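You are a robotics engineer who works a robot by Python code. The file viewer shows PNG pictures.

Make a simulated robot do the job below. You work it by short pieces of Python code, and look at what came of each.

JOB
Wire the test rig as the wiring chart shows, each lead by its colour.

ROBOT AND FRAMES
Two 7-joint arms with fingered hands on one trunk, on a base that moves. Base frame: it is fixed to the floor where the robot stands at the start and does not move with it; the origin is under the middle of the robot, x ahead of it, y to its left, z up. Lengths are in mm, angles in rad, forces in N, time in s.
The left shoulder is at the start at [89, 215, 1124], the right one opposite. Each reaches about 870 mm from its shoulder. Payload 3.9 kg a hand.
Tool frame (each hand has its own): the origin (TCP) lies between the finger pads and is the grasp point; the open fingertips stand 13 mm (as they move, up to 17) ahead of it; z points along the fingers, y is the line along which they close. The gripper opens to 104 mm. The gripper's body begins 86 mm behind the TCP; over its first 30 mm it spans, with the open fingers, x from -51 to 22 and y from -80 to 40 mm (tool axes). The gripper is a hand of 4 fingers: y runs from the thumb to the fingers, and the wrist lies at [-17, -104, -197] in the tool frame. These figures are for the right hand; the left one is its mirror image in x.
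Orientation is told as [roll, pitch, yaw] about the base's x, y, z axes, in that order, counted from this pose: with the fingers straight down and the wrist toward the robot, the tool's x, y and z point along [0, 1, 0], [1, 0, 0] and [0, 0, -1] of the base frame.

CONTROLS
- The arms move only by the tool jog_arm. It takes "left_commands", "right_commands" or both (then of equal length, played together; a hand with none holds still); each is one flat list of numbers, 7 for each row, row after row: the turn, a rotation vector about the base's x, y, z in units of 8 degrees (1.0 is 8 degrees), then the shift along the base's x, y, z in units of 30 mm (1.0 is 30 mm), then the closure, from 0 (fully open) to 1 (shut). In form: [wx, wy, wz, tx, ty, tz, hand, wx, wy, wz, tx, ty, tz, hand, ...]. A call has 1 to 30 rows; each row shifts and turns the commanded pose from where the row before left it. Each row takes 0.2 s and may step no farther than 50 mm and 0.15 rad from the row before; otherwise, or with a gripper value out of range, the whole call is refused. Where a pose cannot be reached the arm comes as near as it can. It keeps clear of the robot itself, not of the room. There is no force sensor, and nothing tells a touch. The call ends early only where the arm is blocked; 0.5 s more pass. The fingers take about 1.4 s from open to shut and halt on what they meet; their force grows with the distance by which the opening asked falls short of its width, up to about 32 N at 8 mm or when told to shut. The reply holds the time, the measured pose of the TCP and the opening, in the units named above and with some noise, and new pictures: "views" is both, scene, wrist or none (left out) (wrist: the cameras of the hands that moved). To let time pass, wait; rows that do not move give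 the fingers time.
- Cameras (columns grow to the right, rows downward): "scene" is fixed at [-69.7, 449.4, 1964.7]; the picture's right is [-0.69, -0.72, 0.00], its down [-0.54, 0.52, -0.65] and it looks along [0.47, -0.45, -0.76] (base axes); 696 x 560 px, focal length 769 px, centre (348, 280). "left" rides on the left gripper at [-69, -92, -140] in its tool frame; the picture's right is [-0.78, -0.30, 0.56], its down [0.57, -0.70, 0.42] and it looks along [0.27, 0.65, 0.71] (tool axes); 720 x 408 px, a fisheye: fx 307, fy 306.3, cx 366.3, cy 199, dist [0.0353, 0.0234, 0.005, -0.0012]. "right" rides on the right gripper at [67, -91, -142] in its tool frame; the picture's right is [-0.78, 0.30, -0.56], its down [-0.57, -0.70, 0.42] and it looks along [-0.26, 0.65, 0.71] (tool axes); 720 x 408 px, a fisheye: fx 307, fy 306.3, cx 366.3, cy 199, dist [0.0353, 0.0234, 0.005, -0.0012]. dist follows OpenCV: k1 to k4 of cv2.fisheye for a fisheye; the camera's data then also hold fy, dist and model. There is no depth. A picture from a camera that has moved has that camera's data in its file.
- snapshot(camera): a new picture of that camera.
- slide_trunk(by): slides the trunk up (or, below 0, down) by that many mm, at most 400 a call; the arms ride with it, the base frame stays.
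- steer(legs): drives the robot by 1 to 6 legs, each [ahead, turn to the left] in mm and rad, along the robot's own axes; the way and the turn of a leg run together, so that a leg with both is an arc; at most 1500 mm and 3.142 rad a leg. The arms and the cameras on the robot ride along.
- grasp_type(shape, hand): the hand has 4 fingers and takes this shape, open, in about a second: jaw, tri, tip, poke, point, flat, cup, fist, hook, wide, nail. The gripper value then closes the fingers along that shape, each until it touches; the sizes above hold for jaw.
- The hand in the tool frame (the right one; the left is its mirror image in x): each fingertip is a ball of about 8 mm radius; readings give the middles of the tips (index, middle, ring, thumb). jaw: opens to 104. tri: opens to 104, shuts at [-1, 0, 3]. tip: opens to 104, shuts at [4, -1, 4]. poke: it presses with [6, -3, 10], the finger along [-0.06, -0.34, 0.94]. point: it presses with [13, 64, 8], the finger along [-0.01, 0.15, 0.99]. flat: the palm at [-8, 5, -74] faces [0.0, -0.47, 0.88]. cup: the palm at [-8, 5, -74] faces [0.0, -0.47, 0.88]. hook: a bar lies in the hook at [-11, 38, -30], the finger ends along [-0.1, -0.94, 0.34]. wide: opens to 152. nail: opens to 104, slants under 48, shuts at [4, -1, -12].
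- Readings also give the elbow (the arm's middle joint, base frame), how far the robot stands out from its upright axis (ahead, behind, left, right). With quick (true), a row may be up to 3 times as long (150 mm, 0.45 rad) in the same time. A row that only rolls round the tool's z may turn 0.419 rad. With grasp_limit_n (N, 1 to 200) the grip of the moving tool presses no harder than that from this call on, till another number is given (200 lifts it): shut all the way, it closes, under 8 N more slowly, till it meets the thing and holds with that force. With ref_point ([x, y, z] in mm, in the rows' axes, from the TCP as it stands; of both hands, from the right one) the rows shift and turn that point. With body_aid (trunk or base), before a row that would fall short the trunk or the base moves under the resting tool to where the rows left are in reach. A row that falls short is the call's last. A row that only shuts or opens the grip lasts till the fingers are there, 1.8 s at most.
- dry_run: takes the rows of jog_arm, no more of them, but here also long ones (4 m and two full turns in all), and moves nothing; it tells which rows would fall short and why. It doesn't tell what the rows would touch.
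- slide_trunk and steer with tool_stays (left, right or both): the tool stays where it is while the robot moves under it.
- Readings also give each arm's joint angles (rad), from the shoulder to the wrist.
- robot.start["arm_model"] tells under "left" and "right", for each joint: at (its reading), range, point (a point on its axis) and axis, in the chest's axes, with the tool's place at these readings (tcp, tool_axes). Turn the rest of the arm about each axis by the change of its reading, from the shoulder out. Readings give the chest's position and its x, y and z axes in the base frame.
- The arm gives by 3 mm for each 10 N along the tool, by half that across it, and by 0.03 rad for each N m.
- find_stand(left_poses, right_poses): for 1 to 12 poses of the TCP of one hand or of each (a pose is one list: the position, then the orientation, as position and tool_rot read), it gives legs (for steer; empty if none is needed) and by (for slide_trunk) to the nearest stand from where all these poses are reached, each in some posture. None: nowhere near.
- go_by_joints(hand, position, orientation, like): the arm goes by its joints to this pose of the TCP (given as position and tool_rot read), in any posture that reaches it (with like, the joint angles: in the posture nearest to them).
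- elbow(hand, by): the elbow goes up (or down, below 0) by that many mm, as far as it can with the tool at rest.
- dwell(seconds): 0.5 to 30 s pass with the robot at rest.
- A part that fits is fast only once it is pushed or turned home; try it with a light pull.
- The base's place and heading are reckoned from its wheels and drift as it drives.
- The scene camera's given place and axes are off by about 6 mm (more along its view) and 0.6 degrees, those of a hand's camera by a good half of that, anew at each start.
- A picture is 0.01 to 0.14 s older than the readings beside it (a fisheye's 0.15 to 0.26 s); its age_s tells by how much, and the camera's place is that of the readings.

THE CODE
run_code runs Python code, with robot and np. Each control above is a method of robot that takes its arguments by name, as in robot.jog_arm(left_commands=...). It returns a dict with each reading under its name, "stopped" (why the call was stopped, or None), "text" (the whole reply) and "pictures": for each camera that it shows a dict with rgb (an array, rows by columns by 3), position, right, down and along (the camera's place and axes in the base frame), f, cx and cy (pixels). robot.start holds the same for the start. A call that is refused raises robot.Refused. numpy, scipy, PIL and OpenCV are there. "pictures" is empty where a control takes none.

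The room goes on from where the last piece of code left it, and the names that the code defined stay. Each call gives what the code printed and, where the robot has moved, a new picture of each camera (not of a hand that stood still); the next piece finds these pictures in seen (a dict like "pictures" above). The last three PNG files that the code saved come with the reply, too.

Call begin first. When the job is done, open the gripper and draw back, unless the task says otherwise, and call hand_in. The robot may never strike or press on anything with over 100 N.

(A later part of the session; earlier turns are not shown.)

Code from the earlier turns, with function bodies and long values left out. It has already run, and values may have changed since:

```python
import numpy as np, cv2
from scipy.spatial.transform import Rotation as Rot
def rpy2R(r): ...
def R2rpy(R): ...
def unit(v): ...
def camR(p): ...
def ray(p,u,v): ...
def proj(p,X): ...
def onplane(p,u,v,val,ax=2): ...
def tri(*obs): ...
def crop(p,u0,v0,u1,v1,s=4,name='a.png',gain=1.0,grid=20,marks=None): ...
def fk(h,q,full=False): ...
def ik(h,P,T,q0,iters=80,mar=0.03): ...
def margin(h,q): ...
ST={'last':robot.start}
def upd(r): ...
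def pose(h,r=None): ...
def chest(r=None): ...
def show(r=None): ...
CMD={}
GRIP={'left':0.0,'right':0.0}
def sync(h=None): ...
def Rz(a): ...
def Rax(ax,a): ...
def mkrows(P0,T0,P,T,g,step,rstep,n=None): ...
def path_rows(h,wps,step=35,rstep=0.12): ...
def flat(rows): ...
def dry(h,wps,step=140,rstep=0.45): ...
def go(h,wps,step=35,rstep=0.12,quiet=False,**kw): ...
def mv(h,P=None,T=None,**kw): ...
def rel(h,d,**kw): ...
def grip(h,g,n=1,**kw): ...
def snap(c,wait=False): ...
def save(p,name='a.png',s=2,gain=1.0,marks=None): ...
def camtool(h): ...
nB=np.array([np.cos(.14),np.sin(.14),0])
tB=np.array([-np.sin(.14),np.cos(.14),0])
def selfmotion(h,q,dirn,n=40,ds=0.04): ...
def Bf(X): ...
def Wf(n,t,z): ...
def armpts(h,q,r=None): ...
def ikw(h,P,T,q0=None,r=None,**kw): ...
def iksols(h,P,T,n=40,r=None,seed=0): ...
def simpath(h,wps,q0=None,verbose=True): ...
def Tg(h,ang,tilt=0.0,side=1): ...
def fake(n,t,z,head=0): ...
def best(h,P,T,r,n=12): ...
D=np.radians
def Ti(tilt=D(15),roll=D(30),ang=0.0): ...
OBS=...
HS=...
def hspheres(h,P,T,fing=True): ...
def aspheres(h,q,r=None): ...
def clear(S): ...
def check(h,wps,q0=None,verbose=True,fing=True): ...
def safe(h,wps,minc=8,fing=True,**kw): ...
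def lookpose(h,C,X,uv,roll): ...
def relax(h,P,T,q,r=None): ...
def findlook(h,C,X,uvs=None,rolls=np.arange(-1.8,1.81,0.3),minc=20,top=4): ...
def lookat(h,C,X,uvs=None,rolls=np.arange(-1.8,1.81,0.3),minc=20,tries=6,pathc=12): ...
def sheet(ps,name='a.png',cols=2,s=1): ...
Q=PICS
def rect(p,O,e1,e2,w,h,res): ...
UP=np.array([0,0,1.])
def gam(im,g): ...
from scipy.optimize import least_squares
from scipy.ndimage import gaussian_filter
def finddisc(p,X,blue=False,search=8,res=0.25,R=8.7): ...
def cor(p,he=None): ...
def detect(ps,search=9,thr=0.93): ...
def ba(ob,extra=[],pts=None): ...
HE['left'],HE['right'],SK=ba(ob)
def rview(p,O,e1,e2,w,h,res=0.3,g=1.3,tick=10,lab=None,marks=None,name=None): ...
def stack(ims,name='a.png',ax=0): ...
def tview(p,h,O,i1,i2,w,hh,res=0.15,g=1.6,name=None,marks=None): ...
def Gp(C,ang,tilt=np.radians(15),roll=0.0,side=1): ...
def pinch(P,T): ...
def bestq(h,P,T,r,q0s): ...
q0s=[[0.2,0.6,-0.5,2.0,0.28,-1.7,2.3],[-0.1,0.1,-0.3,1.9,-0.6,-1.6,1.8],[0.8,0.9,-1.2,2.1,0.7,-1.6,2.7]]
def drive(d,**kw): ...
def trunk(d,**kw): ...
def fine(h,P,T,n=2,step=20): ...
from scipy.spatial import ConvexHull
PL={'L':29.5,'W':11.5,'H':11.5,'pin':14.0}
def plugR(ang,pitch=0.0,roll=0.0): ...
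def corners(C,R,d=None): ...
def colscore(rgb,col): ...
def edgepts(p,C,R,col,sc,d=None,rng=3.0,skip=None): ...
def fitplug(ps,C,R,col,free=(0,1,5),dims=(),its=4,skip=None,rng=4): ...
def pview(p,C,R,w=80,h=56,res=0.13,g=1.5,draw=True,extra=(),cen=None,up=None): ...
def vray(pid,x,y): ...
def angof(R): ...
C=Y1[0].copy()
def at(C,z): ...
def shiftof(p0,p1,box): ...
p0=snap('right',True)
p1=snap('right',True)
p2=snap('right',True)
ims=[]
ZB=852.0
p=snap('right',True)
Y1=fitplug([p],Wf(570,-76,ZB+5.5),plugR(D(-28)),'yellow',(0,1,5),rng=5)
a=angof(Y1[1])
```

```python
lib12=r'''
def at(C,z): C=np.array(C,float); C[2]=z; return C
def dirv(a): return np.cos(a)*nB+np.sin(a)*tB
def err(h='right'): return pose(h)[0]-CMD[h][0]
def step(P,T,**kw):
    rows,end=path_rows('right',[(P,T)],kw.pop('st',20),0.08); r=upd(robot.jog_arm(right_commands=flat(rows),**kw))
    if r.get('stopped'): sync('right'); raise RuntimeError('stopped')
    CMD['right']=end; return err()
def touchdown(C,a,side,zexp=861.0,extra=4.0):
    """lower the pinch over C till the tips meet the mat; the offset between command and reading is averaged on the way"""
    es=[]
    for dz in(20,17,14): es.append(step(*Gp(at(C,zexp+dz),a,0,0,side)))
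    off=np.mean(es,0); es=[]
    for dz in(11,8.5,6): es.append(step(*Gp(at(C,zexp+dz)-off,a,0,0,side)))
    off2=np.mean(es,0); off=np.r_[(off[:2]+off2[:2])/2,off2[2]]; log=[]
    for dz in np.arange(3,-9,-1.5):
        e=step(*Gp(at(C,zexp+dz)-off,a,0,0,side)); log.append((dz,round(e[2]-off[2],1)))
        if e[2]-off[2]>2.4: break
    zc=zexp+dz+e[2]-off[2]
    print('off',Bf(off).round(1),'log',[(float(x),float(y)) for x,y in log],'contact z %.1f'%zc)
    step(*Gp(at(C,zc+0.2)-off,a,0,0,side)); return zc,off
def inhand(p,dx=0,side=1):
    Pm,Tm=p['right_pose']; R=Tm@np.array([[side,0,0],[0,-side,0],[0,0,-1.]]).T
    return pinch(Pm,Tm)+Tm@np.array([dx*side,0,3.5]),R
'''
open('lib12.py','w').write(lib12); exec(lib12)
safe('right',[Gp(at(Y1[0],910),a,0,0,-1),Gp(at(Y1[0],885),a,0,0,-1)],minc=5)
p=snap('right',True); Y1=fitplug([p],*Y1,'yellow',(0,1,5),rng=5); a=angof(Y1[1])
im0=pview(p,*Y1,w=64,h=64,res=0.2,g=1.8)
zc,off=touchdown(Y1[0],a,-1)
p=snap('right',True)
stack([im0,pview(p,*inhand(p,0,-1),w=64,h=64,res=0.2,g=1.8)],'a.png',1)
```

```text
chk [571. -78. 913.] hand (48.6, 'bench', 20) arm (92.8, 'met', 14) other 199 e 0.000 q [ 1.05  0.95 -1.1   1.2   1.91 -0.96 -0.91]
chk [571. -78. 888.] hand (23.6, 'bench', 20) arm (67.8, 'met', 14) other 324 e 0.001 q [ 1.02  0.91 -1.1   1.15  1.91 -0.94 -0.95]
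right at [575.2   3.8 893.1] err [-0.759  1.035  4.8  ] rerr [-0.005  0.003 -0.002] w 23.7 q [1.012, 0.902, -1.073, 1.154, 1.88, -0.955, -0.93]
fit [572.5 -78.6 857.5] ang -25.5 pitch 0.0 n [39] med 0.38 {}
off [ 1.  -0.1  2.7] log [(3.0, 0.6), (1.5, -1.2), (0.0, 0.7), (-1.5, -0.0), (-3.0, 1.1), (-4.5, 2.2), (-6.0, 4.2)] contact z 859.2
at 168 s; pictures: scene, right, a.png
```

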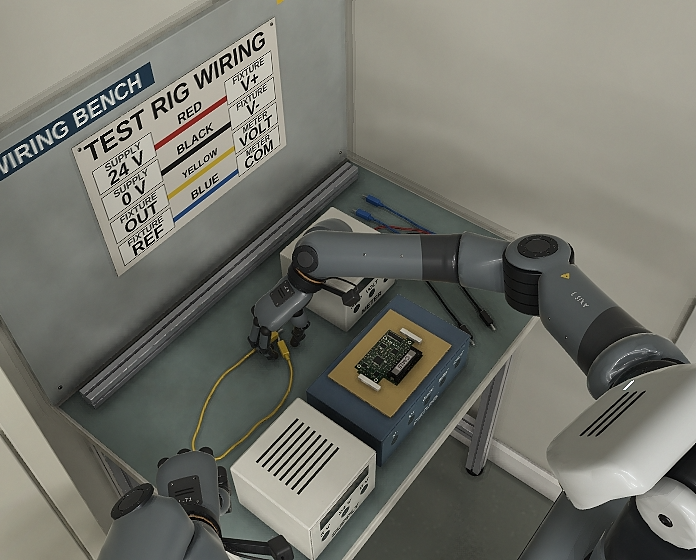

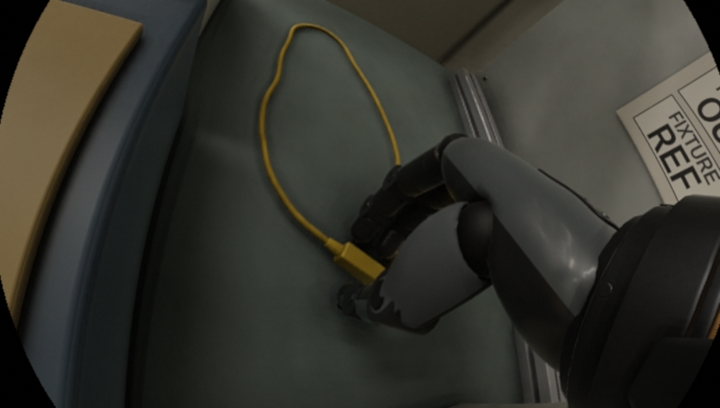

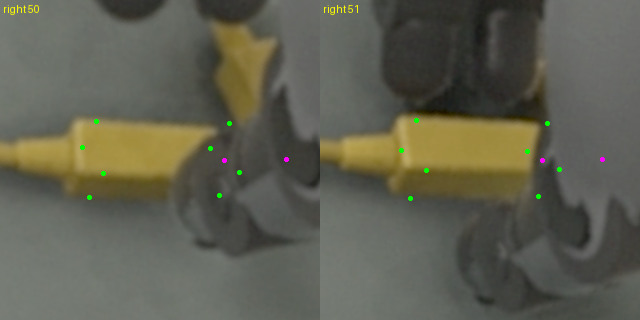

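```python
lib13=r'''
def fingerspheres(p,h='right'):
    tp=p[h+'_tips']; P,T=p[h+'_pose']; S=[]
    def cap(a,b,ra,rb):
        for u in np.linspace(0,1,5): S.append(np.r_[np.array(a)+(np.array(b)-np.array(a))*u,ra+(rb-ra)*u])
    t=tp[3]+[0,-1,0]; ip=t+[0,-9,-19]; mc=np.array([t[0]*.5,-33+0.35*(t[1]+13),-51])
    cap(t,ip,9.5,13); cap(ip,mc,13,17); cap(mc,[0,-28,-78],17,23)
    for t in tp[:2]:
        if t[2]<-25: continue
        d=t+[1,14,-14]; cap(t,d,9,11); cap(d,[t[0]*1.2,36+0.5*(t[1]-12),-38],11,13)
    S=np.array(S); return np.c_[S[:,:3]@T.T+P,S[:,3]]
def plugparts(C,R,d=None):
    d=d or PL; th=np.linspace(0,2*np.pi,12,endpoint=False); ring=np.cos(th)[:,None]*R[:,1]+np.sin(th)[:,None]*R[:,2]; L=d['L']/2
    return [corners(C,R,d),np.vstack([C-R[:,0]*L+ring*3.9,C-R[:,0]*(L+10.5)+ring*2.9]),np.vstack([C-R[:,0]*(L+10)+ring*1.8,C-R[:,0]*(L+22)+ring*1.8])]
def fit2(ps,C,R,col,free=(0,1,5),dims=(),res=0.25,quiet=False):
    V=[]; C=np.array(C,float)
    for p0 in ps:
        p=cor(p0); d=unit(C-p['position']); e1=unit(R[:,0]-d*(d@R[:,0])); e2=np.cross(d,e1); cen=C-R[:,0]*4; w,h=60,34
        sc=colscore(rect(p,cen,e1,e2,w,h,res),col); H,W=sc.shape
        A,B=np.meshgrid((np.arange(W)-(W-1)/2)*res,(np.arange(H)-(H-1)/2)*res); X=cen+A[...,None]*e1+B[...,None]*e2
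        D_=X-p['position']; dist=np.linalg.norm(D_,axis=2); D_/=dist[...,None]; ok=np.ones((H,W),bool)
        for s in fingerspheres(p0):
            v=s[:3]-p['position']; tt=D_@v; ok&=~((v@v-tt**2<s[3]**2)&(tt<dist+(30 if col=='black' else 2)))
        lo=np.percentile(sc[ok],25); hi=np.percentile(sc[ok],90); obs=np.clip((sc-lo)/(hi-lo)*1.5-0.25,0,1)
        V.append((p,cen,d,e1,e2,W,H,ok,obs,np.linalg.norm(C-p['position'])/307/res*0.6))
    def app(x):
        v=np.zeros(6); v[list(free)]=x[:len(free)]; dd=dict(PL)
        for k,xx in zip(dims,x[len(free):]): dd[k]=PL[k]+xx
        return C+Wf(*v[:3]),R@Rot.from_rotvec(v[3:]/15).as_matrix(),dd
    def render(v,c,r,dd):
        p,cen,d,e1,e2,W,H=v[:7]; m=np.zeros((H,W),np.float32); gx,gy=np.meshgrid(np.arange(W),np.arange(H))
        for X in plugparts(c,r,dd):
            rr=X-p['position']; Y=p['position']+rr*(((cen-p['position'])@d)/(rr@d))[:,None]-cen
            q=np.c_[Y@e1/res+(W-1)/2,Y@e2/res+(H-1)/2]; eq=ConvexHull(q).equations
            sd=np.max(eq[:,0,None,None]*gx+eq[:,1,None,None]*gy+eq[:,2,None,None],0); m=np.maximum(m,np.clip(0.5-sd,0,1))
        return m
    x=np.zeros(len(free)+len(dims))
    for blur in(6,0):
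        O=[gaussian_filter(v[8],blur) if blur else v[8] for v in V]
        def f(x):
            c,r,dd=app(x); return np.concatenate([(gaussian_filter(render(v,c,r,dd),np.hypot(blur,v[9]*.7))-o)[v[7]][::3] for v,o in zip(V,O)]+[x*0.15])
        def jac(x):
            f0=f(x); return np.array([(f(x+0.15*e)-f0)/0.15 for e in np.eye(len(x))]).T
        s=least_squares(f,x,jac,loss='soft_l1',f_scale=0.2,max_nfev=12); x=s.x
    c,r,dd=app(x); a=Bf(r[:,0])
    if not quiet: print('fit2',Bf(c).round(1),'ang %.1f pitch %.1f'%(np.degrees(np.arctan2(a[1],a[0])),np.degrees(np.arcsin(a[2]))),'rms %.3f'%np.sqrt(np.mean(s.fun**2)),{k:round(float(dd[k]),1) for k in dims})
    return c,r
def totool(p,C,R):
    Pm,Tm=p['right_pose']; return Tm.T@(C-Pm),Tm.T@R
'''
open('lib13.py','w').write(lib13); exec(lib13)
import time; t0=time.time()
Yq=fit2([p],*Y1,'yellow',dims=('L','W')); print(time.time()-t0)
fit2([Q[33]],Wf(551,-74,857.5),plugR(D(-95)),'yellow',dims=('L','W'));fit2([Q[34]],Wf(604,-81,857.5),plugR(D(-95)),'yellow',dims=('L','W','H'))
Yq=fit2([p],*Y1,'yellow'); print(totool(p,*Yq))
pview(p,*Yq,w=64,h=50,res=0.13,g=1.8).save('a.png')
```

```text
fit2 [570.5 -76.9 857.5] ang -26.5 pitch 0.0 rms 0.092 {'L': 29.4, 'W': 11.7}
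0.9881613254547119
fit2 [552.6 -74.3 857.5] ang -95.1 pitch 0.0 rms 0.089 {'L': 30.5, 'W': 11.9}
fit2 [604.5 -80.3 857.5] ang -95.3 pitch 0.0 rms 0.087 {'L': 31.2, 'W': 12.0, 'H': 10.2}
fit2 [570.  -76.6 857.5] ang -26.5 pitch 0.0 rms 0.111 {}
(array([2.874, 0.629, 5.8  ]), array([[-1.   , -0.014,  0.001],
       [-0.014,  1.   , -0.004],
       [-0.001, -0.004, -1.   ]]))
at 168 s; pictures: a.png
```

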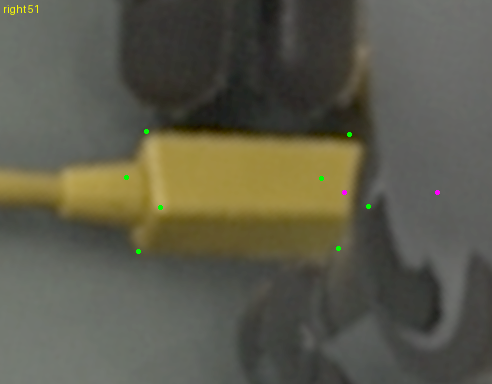

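```python
PL.update(L=30,W=11.3,H=11.3)
Yq=fit2([p],*Y1,'yellow'); ct,Rt=totool(p,*Yq); print(ct)
Pc,Tc=CMD['right']; dv=Tc@np.array([ct[0]+1,ct[1],0])
step(Pc+2*UP,Tc); step(Pc+dv+2*UP,Tc); step(Pc+dv,Tc)
ims=[]
for F in (5,12,20):
    grip('right',1.0,n=2,grasp_limit_n=F); p=snap('right',True); ims.append(pview(p,*inhand(p,0,-1),w=64,h=64,res=0.15,g=1.8))
stack(ims,'a.png',1)
```

```text
fit2 [570.5 -77.  857.5] ang -26.7 pitch 0.0 rms 0.093 {}
[2.268 0.547 5.8  ]
right grip 1.0 w 6.2 tips [[7.2, 12.4, 3.8], [-10.7, 9.9, 4.5], [-30.1, -7.0, -54.2], [0.4, -13.4, 3.4]]
right grip 1.0 w 5.1 tips [[7.2, 12.4, 3.8], [-11.5, 9.0, 3.9], [-30.1, -6.0, -62.5], [-0.1, -12.8, 3.3]]
right grip 1.0 w 4.1 tips [[7.9, 10.9, 3.7], [-11.5, 9.0, 3.9], [-30.5, -5.3, -64.2], [-0.1, -12.4, 2.0]]
at 173 s; pictures: scene, right, a.png
```

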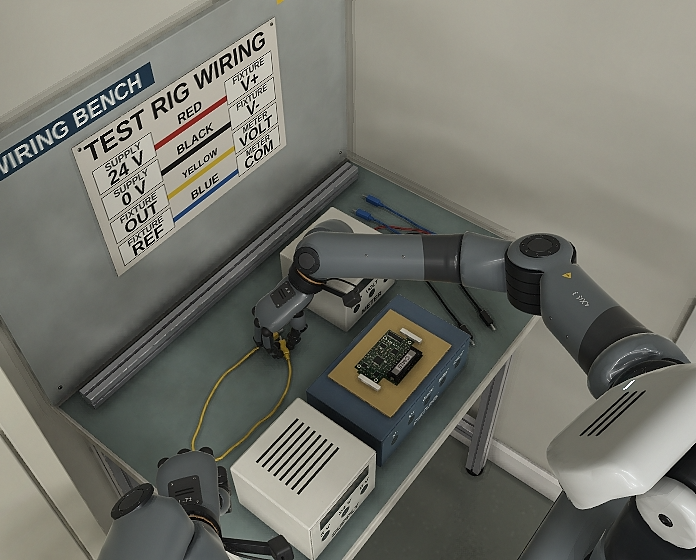

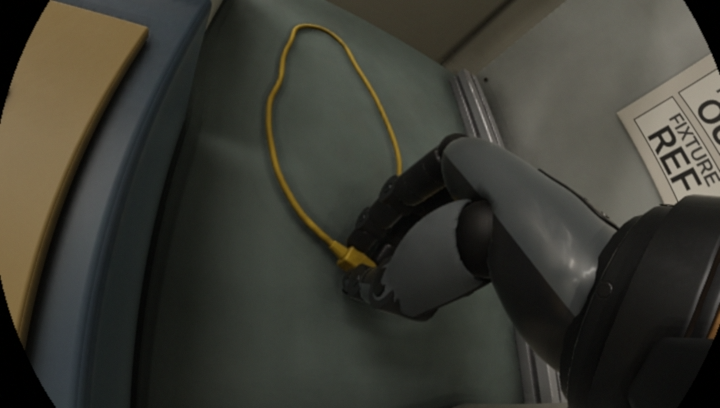

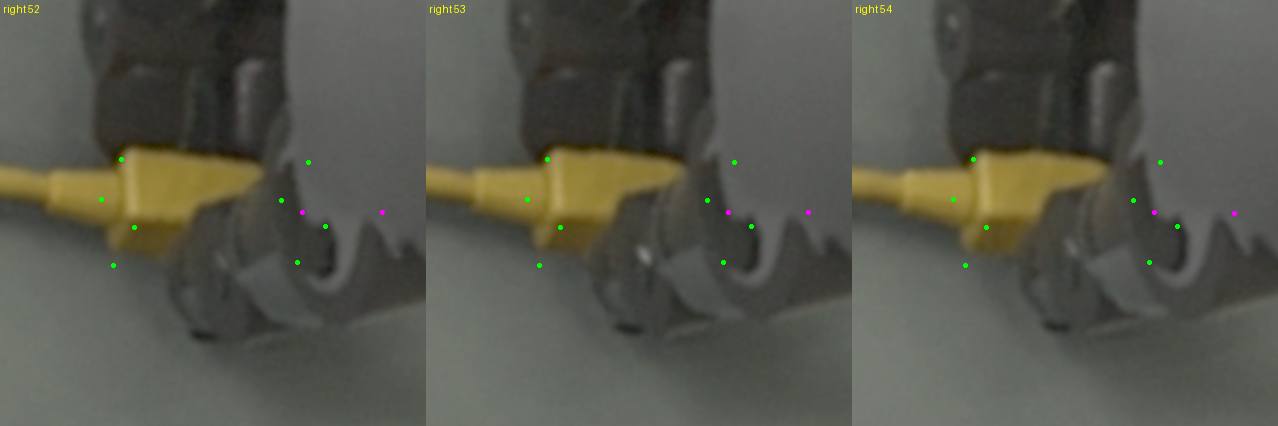

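```python
rel('right',14*UP,step=7,quiet=True); p0=snap('right',True)
ok=safe('right',[Gp(Wf(560,-68,880),D(-15),0,0,-1),Gp(Wf(545,-75,875),D(15),0,0,-1)],minc=5,step=15,rstep=0.08)
p=snap('right',True); pl=snap('left')
stack([pview(q,*inhand(q,0,-1),w=64,h=64,res=0.15,g=1.8) for q in(p0,p)]+[pview(pl,*inhand(pl,0,-1),w=64,h=64,res=0.15,g=1.8)],'a.png',1)
```

```text
right at [573.8   4.1 877.1] err [0.723 0.344 3.067] rerr [-0.006  0.003 -0.006] w 4.1 q [1.014, 0.902, -1.11, 1.152, 1.897, -0.916, -0.93]
chk [559. -68. 883.] hand (13.8, 'bench', 20) arm (58.2, 'met', 14) other 314 e 0.000 q [ 1.03  0.87 -1.07  1.1   1.95 -1.05 -1.13]
chk [544. -75. 878.] hand (13.4, 'bench', 20) arm (58.0, 'met', 14) other 312 e 0.001 q [ 1.14  0.62 -1.04  0.63  1.97 -1.48 -1.74]
right at [550.    1.4 881.5] err [ 0.695 -0.033  3.2  ] rerr [0. 0. 0.] w 4.0 q [1.152, 0.642, -1.066, 0.661, 1.997, -1.47, -1.726]
at 177 s; pictures: scene, right, a.png
```

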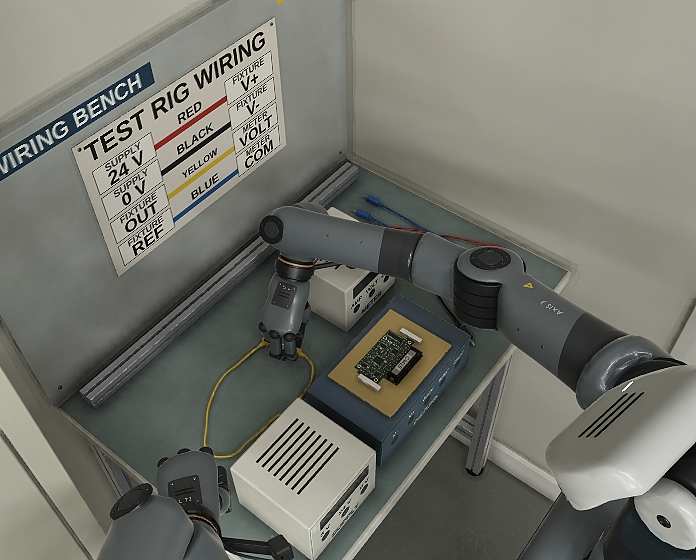

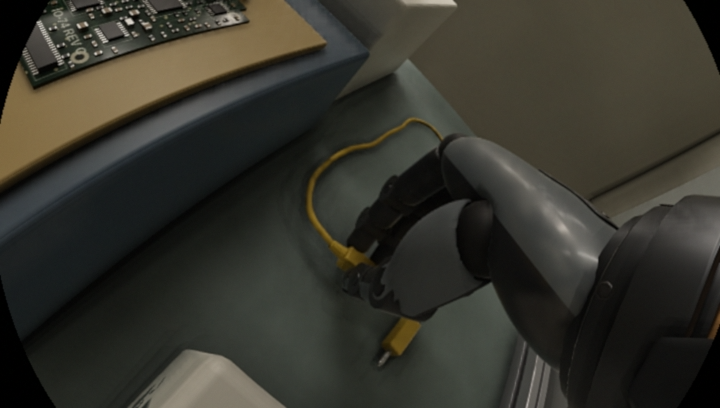

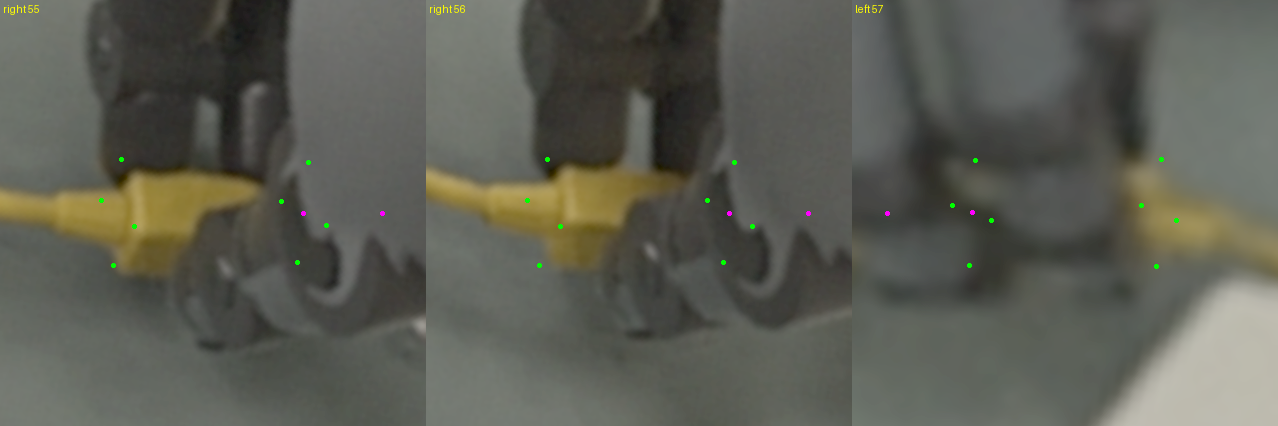

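```python
def lay(C,a,side,zc=861.0,up=45):
    es=[step(*Gp(at(C,zc+dz),a,0,0,side)) for dz in(12,9)]; off=np.mean(es,0); off[:2]=0
    for dz in np.arange(4,-7,-1.5):
        e=step(*Gp(at(C,zc+dz)-off,a,0,0,side))
        if e[2]-off[2]>1.8: break
    print('laid at',zc+dz+e[2]-off[2])
    grip('right',1.0,grasp_limit_n=3); grip('right',0.75,grasp_limit_n=200)
    Pc,Tc=CMD['right']; step(Pc+8*UP,Tc,st=8); step(Pc+up*UP,Tc)
lay(Wf(545,-75,0),D(15),-1)
p=snap('right',True)
rview(cor(p),Wf(560,-60,ZB+11),-tB,-nB,180,150,0.25,lab=(-1,-1),name='a.png',tick=5)
```

```text
laid at 859.9000000000001
right grip 1.0 w 4.4 tips [[7.4, 11.4, 4.8], [-11.5, 9.0, 3.9], [-30.2, -4.1, -64.0], [-0.2, -13.5, 3.2]]
right grip 0.75 w 30.8 tips [[9.7, 24.9, 3.8], [-11.0, 21.0, 4.2], [-30.4, -7.0, -54.0], [0.1, -24.6, 3.3]]
at 186 s; pictures: scene, right, a.png
```

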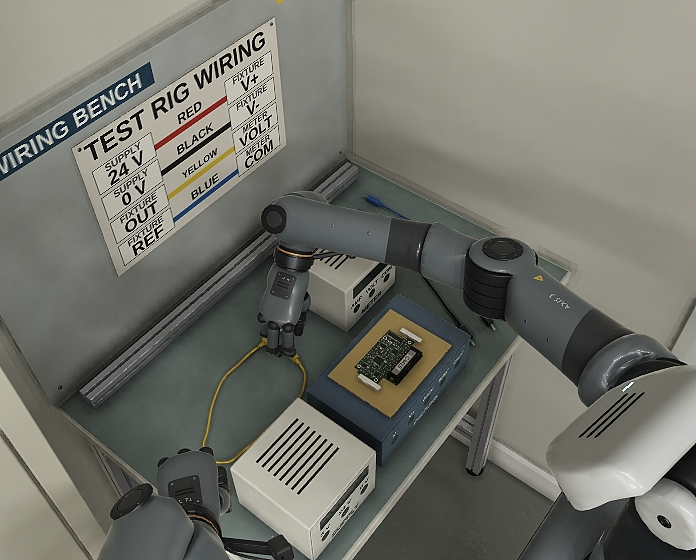

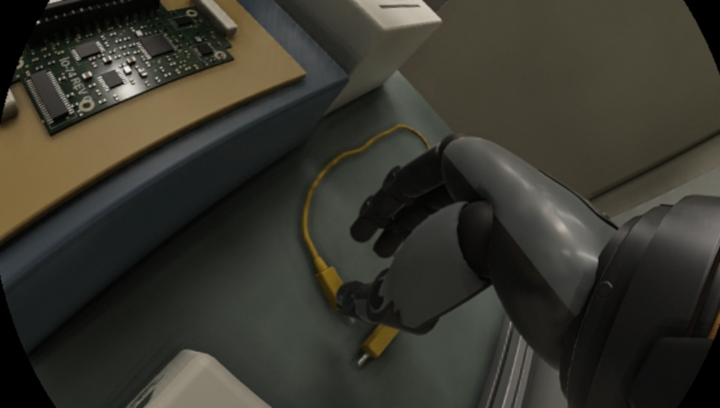

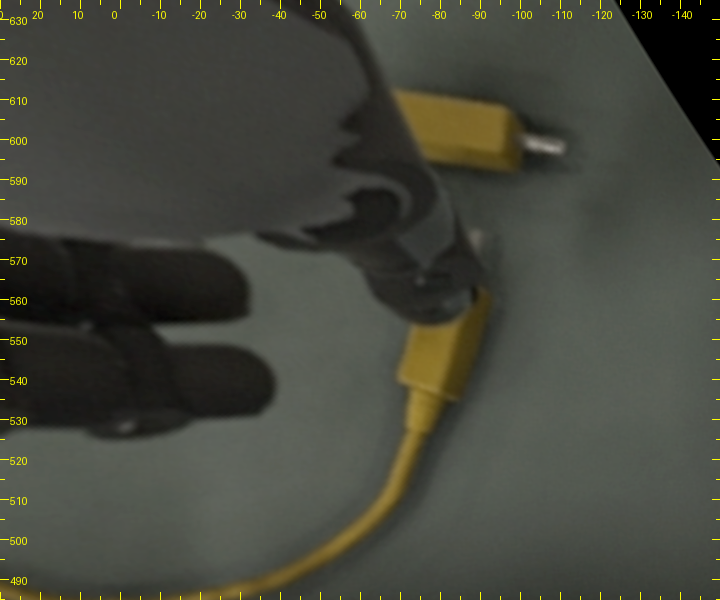

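```python
Y1=fit2([p],Wf(550,-81,ZB+5.6),plugR(D(-15)),'yellow'); a=angof(Y1[1])
c=chest()[0]; cb=Bf(c)
for dn,dz in((0,0),(0,80),(40,120),(-40,40)):
    P,T=Gp(at(Y1[0],860),a,0,0,1); print(dn,dz,bestq('right',P,T,fake(cb[0]+dn,cb[1],cb[2]+dz),q0s))
w=[Gp(at(Y1[0],940),D(-60),0,0,-1),Gp(at(Y1[0],940),D(60),0,0,1),Gp(at(Y1[0],940),a,0,0,1),Gp(at(Y1[0],870),a,0,0,1)]
check('right',w); d=dry('right',w,70,0.3)
```

```text
fit2 [551.8 -78.3 857.6] ang -16.5 pitch 0.0 rms 0.088 {}
0 0 (np.float64(0.36784842396029127), array([ 1.545,  0.43 , -2.154,  0.975,  1.797, -1.431,  2.634]))
0 80 (np.float64(0.4408428951821029), array([ 1.231,  0.202, -1.933,  0.476,  1.539, -1.454,  2.485]))
40 120 (np.float64(0.3974604282566583), array([ 0.958,  0.337, -1.344,  0.76 ,  0.884, -1.61 ,  2.59 ]))
-40 40 None
chk [551. -78. 943.] hand (40.3, 'bench', 19) arm (85.6, 'met', 14) other 263 e 0.000 q [ 1.06  1.23 -1.3   1.72  1.29 -0.64  0.3 ]
chk [552. -78. 943.] hand (51.7, 'met', 10) arm (130.5, 'pcb2', 14) other 193 e 0.000 q [ 1.01  1.05 -1.26  1.76  0.67 -1.29  1.62]
chk [553. -79. 943.] hand (50.1, 'met', 11) arm (124.8, 'pcb2', 9) other 157 e 0.000 q [ 1.17  0.57 -1.19  1.12  0.99 -1.98  2.55]
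chk [553. -79. 873.] hand (7.6, 'bench', 19) arm (86.7, 'sup', 12) other 181 e 0.000 q [ 1.12  0.47 -1.26  0.95  0.95 -1.83  2.54]
dry: every row is in reach
right fingertips at the last pose, as now bent (base frame): [[564.0, -23.0, 872.0], [544.0, -20.0, 872.0], [530.0, 10.0, 930.0], [562.0, 21.0, 873.0]]
at 186 s; pictures: scene
```

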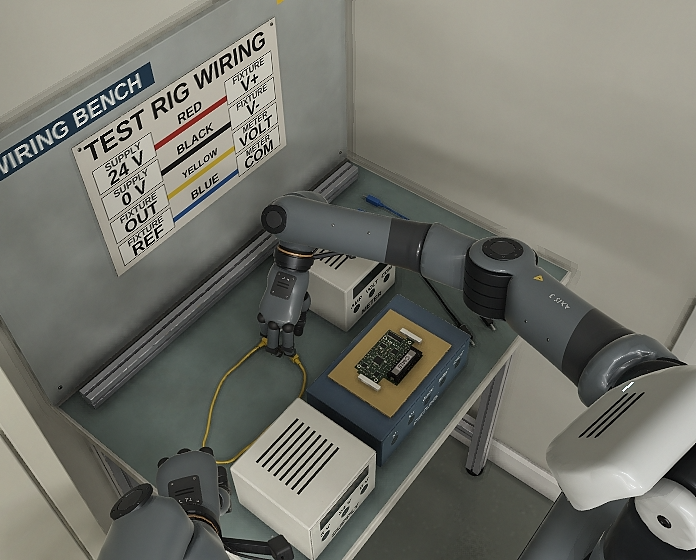

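```python
grip('right',0.76); trunk(50)
w=[Gp(at(Y1[0],960),D(-60),0,0,-1),Gp(at(Y1[0],950),D(60),0,0,1),Gp(at(Y1[0],915),a,0,0,1)]
assert safe('right',w)
p=snap('right',True); Y1=fit2([p],*Y1,'yellow'); a=angof(Y1[1]); im0=pview(p,*Y1,w=70,h=56,res=0.13,g=1.8)
zc,off=touchdown(Y1[0]-1.9*dirv(a),a,1,860)
p=snap('right',True); Yq=fit2([p],*Y1,'yellow'); print(totool(p,*Yq))
stack([im0,pview(p,*Yq,w=70,h=56,res=0.13,g=1.8)],'a.png',1)
```

```text
right grip 0.76 w 25.0 tips [[8.8, 20.7, 4.7], [-11.0, 20.0, 4.5], [-30.4, -7.0, -54.0], [0.3, -21.4, 3.2]]
base [ -98.439  161.416 1292.2  ] R [545.465 -75.757 954.7  ] L [ 386.408  252.449 1130.2  ]
chk [551. -78. 963.] hand (66.0, 'met', 14) arm (134.9, 'met', 14) other 267 e 0.000 q [ 1.08  1.2  -1.4   1.68  1.26 -0.56  0.33]
chk [552. -78. 953.] hand (53.5, 'met', 10) arm (142.3, 'pcb2', 14) other 193 e 0.000 q [ 0.97  1.   -1.3   1.69  0.61 -1.24  1.66]
chk [553. -79. 918.] hand (48.4, 'met', 11) arm (123.1, 'sup', 12) other 159 e 0.000 q [ 1.08  0.43 -1.16  0.91  0.84 -1.85  2.5 ]
right at [557.   -0.7 918.7] err [-1.242 -0.054  0.4  ] rerr [ 0.002 -0.001 -0.007] w 24.6 q [1.063, 0.426, -1.119, 0.915, 0.808, -1.873, 2.496]
fit2 [552.6 -74.7 857.6] ang -16.6 pitch 0.0 rms 0.072 {}
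off [-0.8 -1.8  1.6] log [(3.0, -1.9), (1.5, -0.4), (0.0, 0.8), (-1.5, 2.1), (-3.0, 3.6)] contact z 860.6
fit2 [551.4 -75.  857.6] ang -20.2 pitch 0.0 rms 0.106 {}
(array([0.811, 0.453, 6.099]), array([[ 0.998,  0.058, -0.001],
       [ 0.058, -0.998, -0.001],
       [-0.001,  0.001, -1.   ]]))
at 204 s; pictures: scene, right, left, a.png
```

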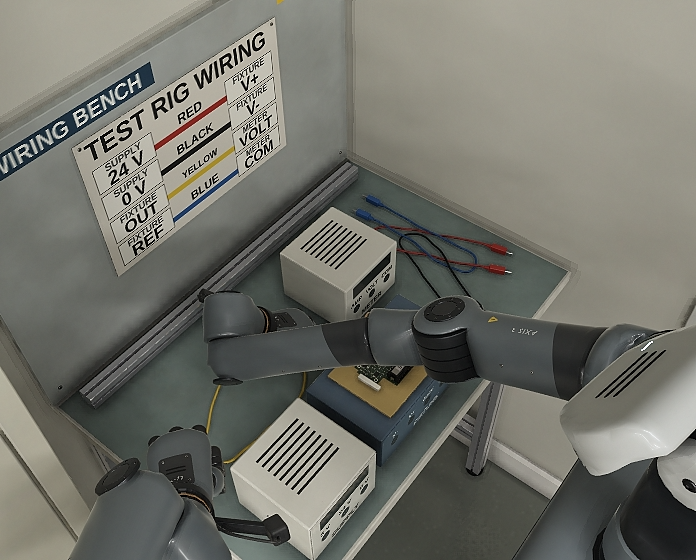

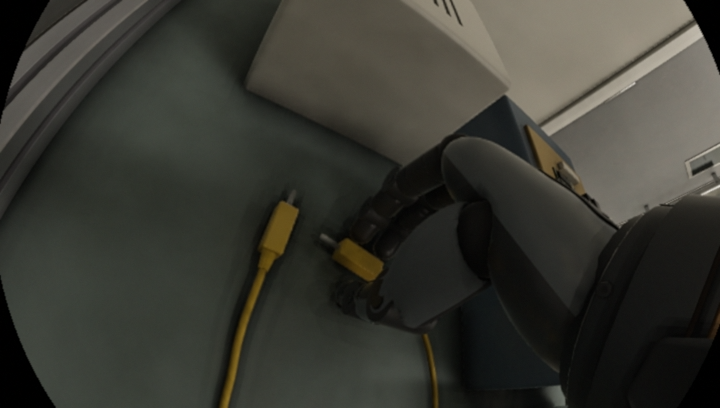

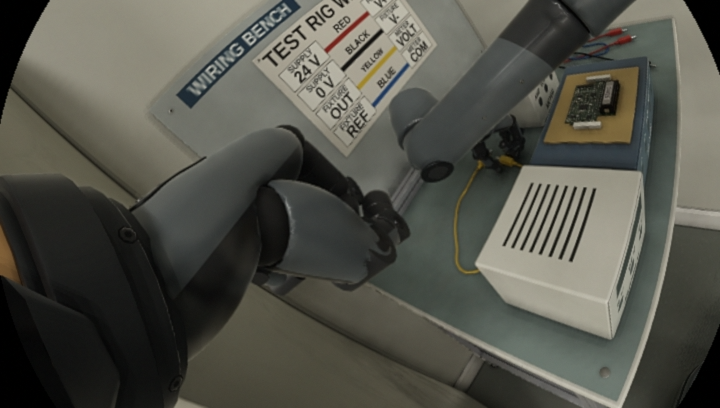

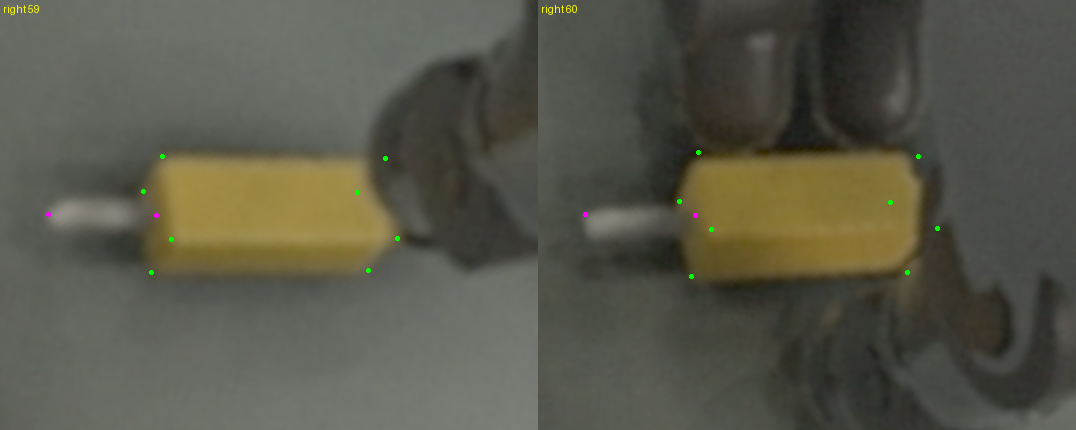

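```python
ims=[]
grip('right',1.0,n=2,grasp_limit_n=5); grip('right',1.0,n=2,grasp_limit_n=18)
p=snap('right',True); ims.append(pview(p,*inhand(p,1.8,1),w=64,h=56,res=0.15,g=1.8))
Pc,Tc=CMD['right']; step(Pc+6*UP,Tc,st=3); step(Pc+30*UP,Tc,st=10)
p=snap('right',True); ims.append(pview(p,*inhand(p,1.8,1),w=64,h=56,res=0.15,g=1.8))
print(ST['last']['right_grip_width'],ST['last']['right_fingertips'])
stack(ims,'a.png',1)
```

```text
right grip 1.0 w 6.9 tips [[7.9, 9.7, 3.7], [-11.5, 10.1, 4.7], [-30.5, -6.9, -60.0], [-0.2, -13.6, 2.3]]
right grip 1.0 w 5.6 tips [[7.9, 9.7, 3.7], [-11.5, 10.1, 4.7], [-29.9, -5.2, -62.7], [0.3, -12.6, 1.5]]
5.9 [[7.9, 9.7, 3.7], [-11.5, 10.1, 4.7], [-30.0, -3.8, -63.9], [0.3, -12.6, 1.5]]
at 209 s; pictures: scene, right, a.png
```

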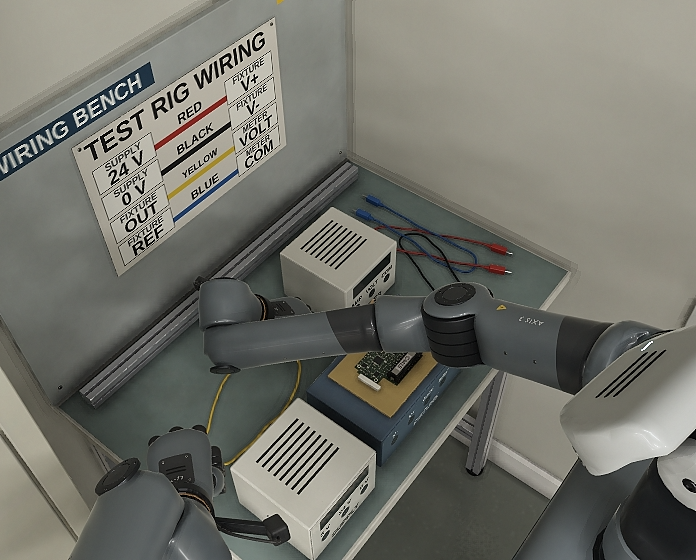

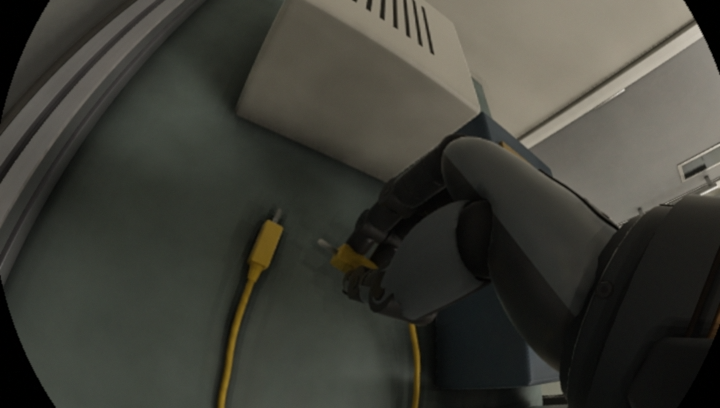

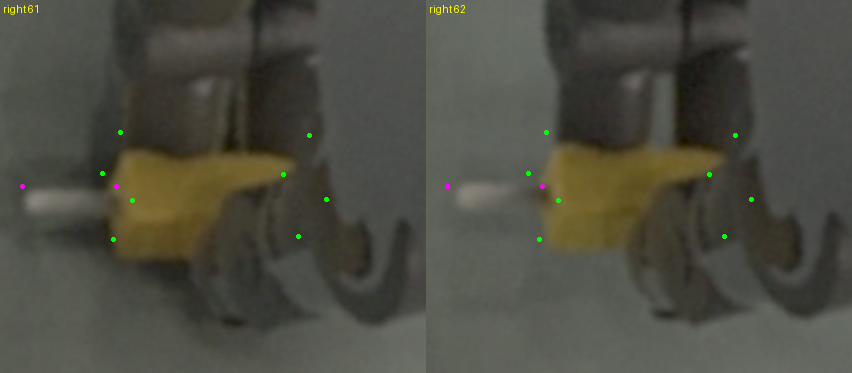

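```python
RO=D(45)
w=[Gp(Wf(530,-80,1000),D(-10),0,0),Gp(Wf(470,-200,1020),0,0,D(20)),Gp(Wf(460,-295,1000),0,0,RO)]
assert safe('right',w,step=25,rstep=0.1)
check('right',[Gp(Wf(462,-295,896),0,0,RO),Gp(Wf(465,-250,896),0,0,RO),Gp(Wf(478,-250,896),0,0,RO)])
L=findlook('left',Wf(400,-70,1020),Wf(490,-255,900),None,np.arange(-2.4,2.5,.3),top=5)
L=findlook('left',Wf(440,-40,1030),Wf(490,-255,900),None,np.arange(-2.4,2.5,.3),top=5)
```

```text
chk [ 531.  -80. 1003.] hand (49.0, 'bench', 20) arm (116.6, 'sup', 12) other 162 e 0.000 q [ 1.17  0.71 -1.23  1.37  1.03 -1.98  2.56]
chk [ 471. -201. 1023.] hand (37.3, 'met', 19) arm (193.0, 'wall', 4) other 184 e 0.000 q [ 0.88  1.3  -0.97  1.8   1.23 -1.64  2.24]
chk [ 461. -297. 1002.] hand (31.8, 'met', 18) arm (160.5, 'wall', 14) other 364 e 0.000 q [ 0.73  1.39 -0.82  1.42  1.66 -1.41  1.71]
right at [ 495.8 -230.7 1002.8] err [-2.081 -0.591  0.467] rerr [0.003 0.001 0.001] w 5.9 q [0.702, 1.388, -0.782, 1.424, 1.655, -1.426, 1.709]
chk [ 463. -297.  898.] hand (20.6, 'met', 18) arm (109.1, 'met', 14) other 382 e 0.000 q [ 0.66  1.2  -0.86  1.24  1.56 -1.28  1.64]
chk [ 466. -252.  898.] hand (1.3, 'fix', 20) arm (103.4, 'met', 14) other 382 e 0.000 q [ 0.65  1.21 -0.88  1.37  1.52 -1.26  1.77]
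chk [ 479. -252.  898.] hand (-2.9, 'met', 4) arm (99.6, 'met', 14) other 378 e 0.001 q [ 0.69  1.16 -0.89  1.3   1.51 -1.28  1.75]
at 213 s; pictures: scene, right
```

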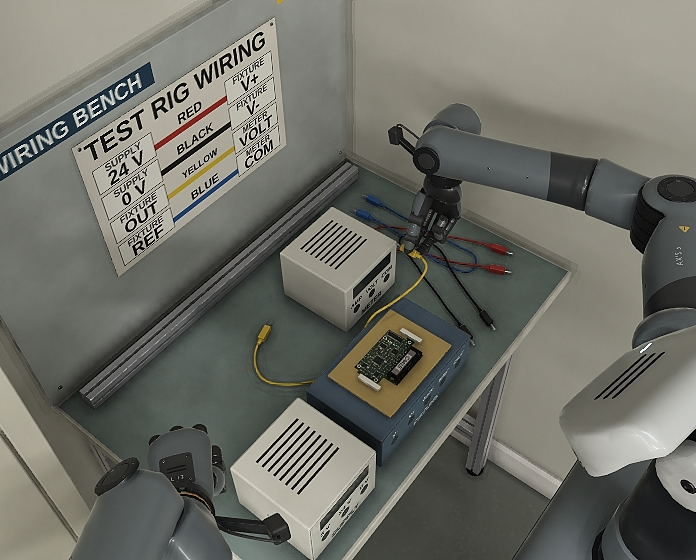

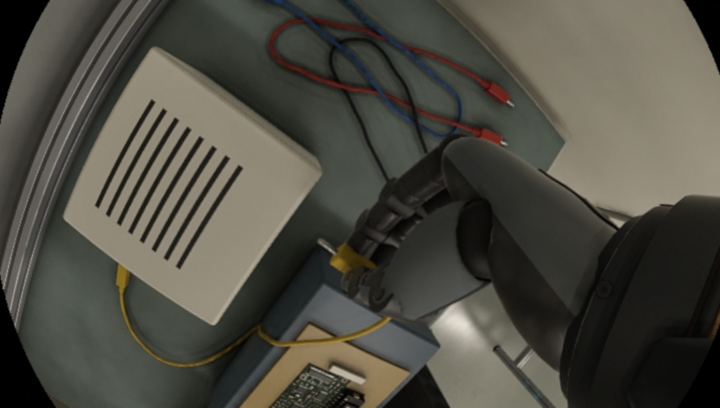

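```python
lib14=r'''
def losclear(C,X,extra=None,skip=12):
    d=np.linalg.norm(X-C); u=np.linspace(0,1-skip/d,40); S=np.c_[C+(X-C)*u[:,None],np.zeros(40)]
    B=Bf(S[:,:3]); m=1e9
    for k,(lo,hi) in OBS.items():
        m=min(m,np.linalg.norm(np.maximum(0,np.maximum(np.array(lo)-B,B-np.array(hi))),axis=1).min())
    if extra is not None: m=min(m,(np.linalg.norm(S[:,None,:3]-extra[None,:,:3],axis=2)-extra[None,:,3]).min())
    return m
def searchview(X,Rposes,Cs,uvs=((450,110),(480,170),(520,260),(600,130),(600,250),(540,60),(520,340),(400,70),(300,70)),rolls=np.arange(-3,3.1,0.4),minc=18,top=6,qr=None):
    """left-camera poses that see X while the right hand stands at Rposes"""
    q0=np.array(ST['last']['left_joint angles']); So=[]; q=ST['last']['right_joint angles']
    for P,T in Rposes:
        q,e=ikw('right',P,T,q); So+=[hspheres('right',P,T),aspheres('right',q)]
    Sh=So[-2]; So=np.vstack(So); out=[]
    for C in Cs:
        if losclear(C,X,Sh,6)<1: continue
        d=np.linalg.norm(C-X); inc=abs(unit(C-X)@nB); res=[]
        for uv in uvs:
            for ro in rolls:
                P,T=lookpose('left',C,X,uv,ro); S=hspheres('left',P,T)
                if clear(S)[0]<minc: continue
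                if (np.linalg.norm(S[:,None,:3]-So[None,:,:3],axis=2)-S[:,None,3]-So[None,:,3]).min()<20: continue
                q,e=ikw('left',P,T,q0,iters=25,mar=0.12)
                if e>3e-3 or q[1]<0.1: continue
                S=aspheres('left',q)
                if clear(S)[0]<25 or (np.linalg.norm(S[:,None,:3]-So[None,:,:3],axis=2)-S[:,None,3]-So[None,:,3]).min()<25: continue
                res.append((min(margin('left',q),0.4)-0.08*np.abs(q-q0).max(),uv,round(ro,1),P,T,q))
        if res:
            b=max(res,key=lambda a:a[0]); out.append((d/np.sqrt(inc),Bf(C).round(),round(d),round(inc,2))+b)
    out.sort(key=lambda a:a[0])
    for a in out[:top]: print(a[1],a[2],a[3],'%.2f'%a[4],a[5],a[6],Bf(a[7]).round(),a[9].round(2))
    return [(a[7],a[8]) for a in out]
'''
open('lib14.py','w').write(lib14); exec(lib14)
t0=time.time()
Cs=[Wf(n,t,z) for n,t,z in[(400,-120,1020),(380,-150,1060),(440,-90,1000),(420,-60,1060),(350,-130,1100),(450,-30,1000),(400,0,1080)]]
LV=searchview(SK['VOLT'],[Gp(Wf(465,-250,896),0,0,RO)],Cs); print(time.time()-t0)
```

```text
[ 400.   -0. 1080.] 327 0.31 0.28 (540, 60) 0.2 [538. -15. 964.] [ 1.81  0.16 -2.18  0.96 -1.46  0.23 -2.43]
2.75819993019104
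at 213 s; pictures: none, as the robot has not moved
```

```python
Cs=[Wf(n,t,z) for n,t,z in[(400,-120,1020),(380,-150,1060),(440,-90,1000),(420,-60,1060),(350,-130,1100),(450,-30,1000),(440,-40,960),(400,-50,1040)]]
keep=ST['last']; cb=Bf(chest()[0])
for dn,dz in((0,-70),(60,-70),(90,-30)):
    ST['last']=dict(keep); ST['last'].update(fake(cb[0]+dn,cb[1],cb[2]+dz)); print(dn,dz,bestq('right',*Gp(Wf(465,-250,896),0,0,RO),None,[keep['right_joint angles']]))
    searchview(SK['VOLT'],[Gp(Wf(465,-250,896),0,0,RO)],Cs)
ST['last']=keep
```

```text
0 -70 (np.float64(0.9150809362009777), array([ 1.262,  1.436, -1.635,  1.494,  1.924, -1.092,  1.763]))
[ 400.  -50. 1040.] 267 0.38 0.30 (600, 130) 0.2 [546. -57. 933.] [ 1.68  0.19 -1.75  1.04 -2.35  0.54 -1.61]
[ 420.  -60. 1060.] 265 0.31 0.29 (600, 130) -0.2 [522. -52. 911.] [ 1.66  0.16 -1.79  0.9  -1.76  0.58 -1.88]
60 -70 (np.float64(0.7608456798576795), array([ 0.503,  1.541, -0.765,  1.752,  1.666, -1.244,  1.873]))
[ 350. -130. 1100.] 282 0.54 0.21 (600, 250) 0.6 [ 511. -104. 1022.] [ 1.84  0.1  -1.58  1.36 -2.55  1.2  -1.34]
[ 400.  -50. 1040.] 267 0.38 0.30 (540, 60) 0.6 [565. -75. 969.] [ 1.94  0.13 -1.89  1.17 -2.25  0.56 -2.  ]
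[ 420.  -60. 1060.] 265 0.31 0.11 (600, 130) 1.0 [ 585. -128. 1029.] [ 1.94  0.12 -1.83  1.14 -2.65  0.43 -1.84]
90 -30 (np.float64(0.7154090806722815), array([ 0.156,  1.419, -0.442,  1.798,  1.494, -1.28 ,  1.878]))
at 213 s; pictures: none, as the robot has not moved
```

```python
trunk(-70,tool_stays='right')
Cs=[Wf(n,t,z) for n,t,z in[(400,-50,1040),(410,-70,1040),(400,-80,1050),(420,-60,1020),(390,-70,1060)]]
LV=searchview(SK['VOLT'],[Gp(Wf(465,-250,896),0,0,RO)],Cs,rolls=np.arange(-1,1.5,0.2),minc=22)
P,T=LV[0]
if safe('left',[(at(P,1060)+80*tB,T),(P,T)],minc=18):
    p=snap('left',True); u,v=proj(cor(p),SK['VOLT']); print(u,v); crop(p,int(u)-110,max(0,int(v)-90),int(u)+110,int(v)+90,4,'a.png',1.3)
```

```text
base [ -99.656  162.092 1222.2  ] R [ 460.172 -298.333 1002.8  ] L [ 386.563  252.831 1059.3  ]
[ 400.  -80. 1050.] 252 0.4 0.30 (600, 130) -0.0 [522. -62. 918.] [ 1.65  0.13 -1.72  0.97 -2.12  0.7  -1.66]
[ 410.  -70. 1040.] 249 0.37 0.29 (600, 130) -0.0 [536. -65. 910.] [ 1.63  0.12 -1.75  0.9  -2.09  0.57 -1.72]
[ 390.  -70. 1060.] 269 0.41 0.30 (600, 130) -0.0 [512. -51. 928.] [ 1.68  0.19 -1.71  1.09 -2.16  0.75 -1.58]
[ 400.  -50. 1040.] 267 0.38 0.30 (600, 130) 0.2 [546. -57. 933.] [ 1.67  0.2  -1.75  1.05 -2.37  0.55 -1.6 ]
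chk [ 522.   18. 1060.] hand (14.8, 'cab', 0) arm (2.6, 'cab', 9) other 271 e 0.000 q [ 2.04  0.51 -1.91  1.36 -1.73  0.64 -1.73]
chk [522. -62. 918.] hand (31.7, 'fix', 15) arm (18.8, 'cab', 7) other 188 e 0.000 q [ 1.81  0.07 -1.96  0.94 -1.9   0.58 -1.57]
NOT MOVED: clearance
at 215 s; pictures: scene, left
```

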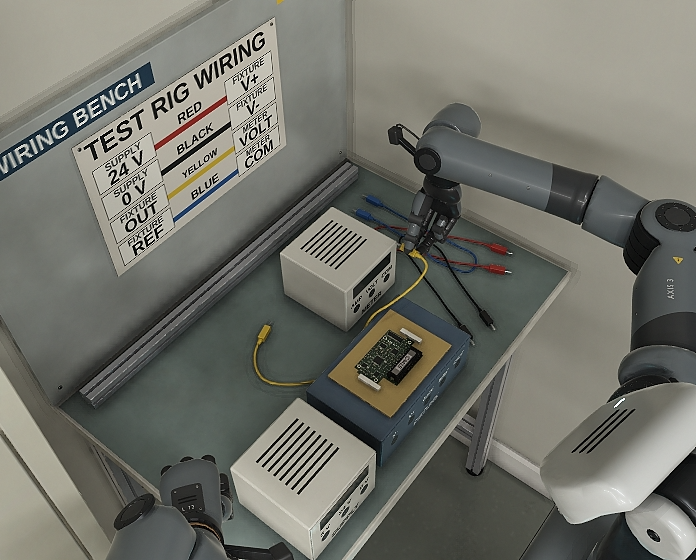

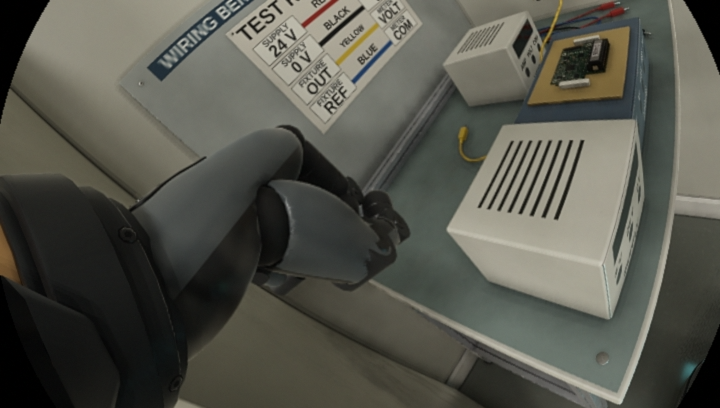

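```python
P,T=LV[2]
if safe('left',[(Wf(390,100,1080),None),(Wf(470,-40,1050),T),(P,T)],minc=18):
    p=snap('left',True); u,v=proj(cor(p),SK['VOLT']); print(u,v); crop(p,int(u)-110,max(0,int(v)-90),int(u)+110,int(v)+90,4,'a.png',1.3)
```

```text
chk [ 390.  100. 1080.] hand (24.2, 'cab', 0) arm (44.6, 'cab', 14) other 268 e 0.000 q [ 2.22  0.95 -1.94  2.1  -2.18  0.57 -1.63]
chk [ 470.  -40. 1050.] hand (96.1, 'sup', 16) arm (34.6, 'cab', 8) other 218 e 0.000 q [ 2.04  0.38 -1.8   1.39 -1.86  0.79 -1.53]
chk [512. -51. 928.] hand (28.8, 'fix', 16) arm (41.4, 'cab', 4) other 202 e 0.000 q [ 1.81  0.15 -1.9   1.07 -2.01  0.65 -1.49]
left at [514.1  19.1 927.3] err [ 0.064 -2.325 -0.331] rerr [ 0.    -0.001  0.007] w 0.0 q [1.81, 0.157, -1.878, 1.086, -2.021, 0.67, -1.491]
602.3858118610149 131.7977011629314
at 219 s; pictures: scene, left, a.png
```

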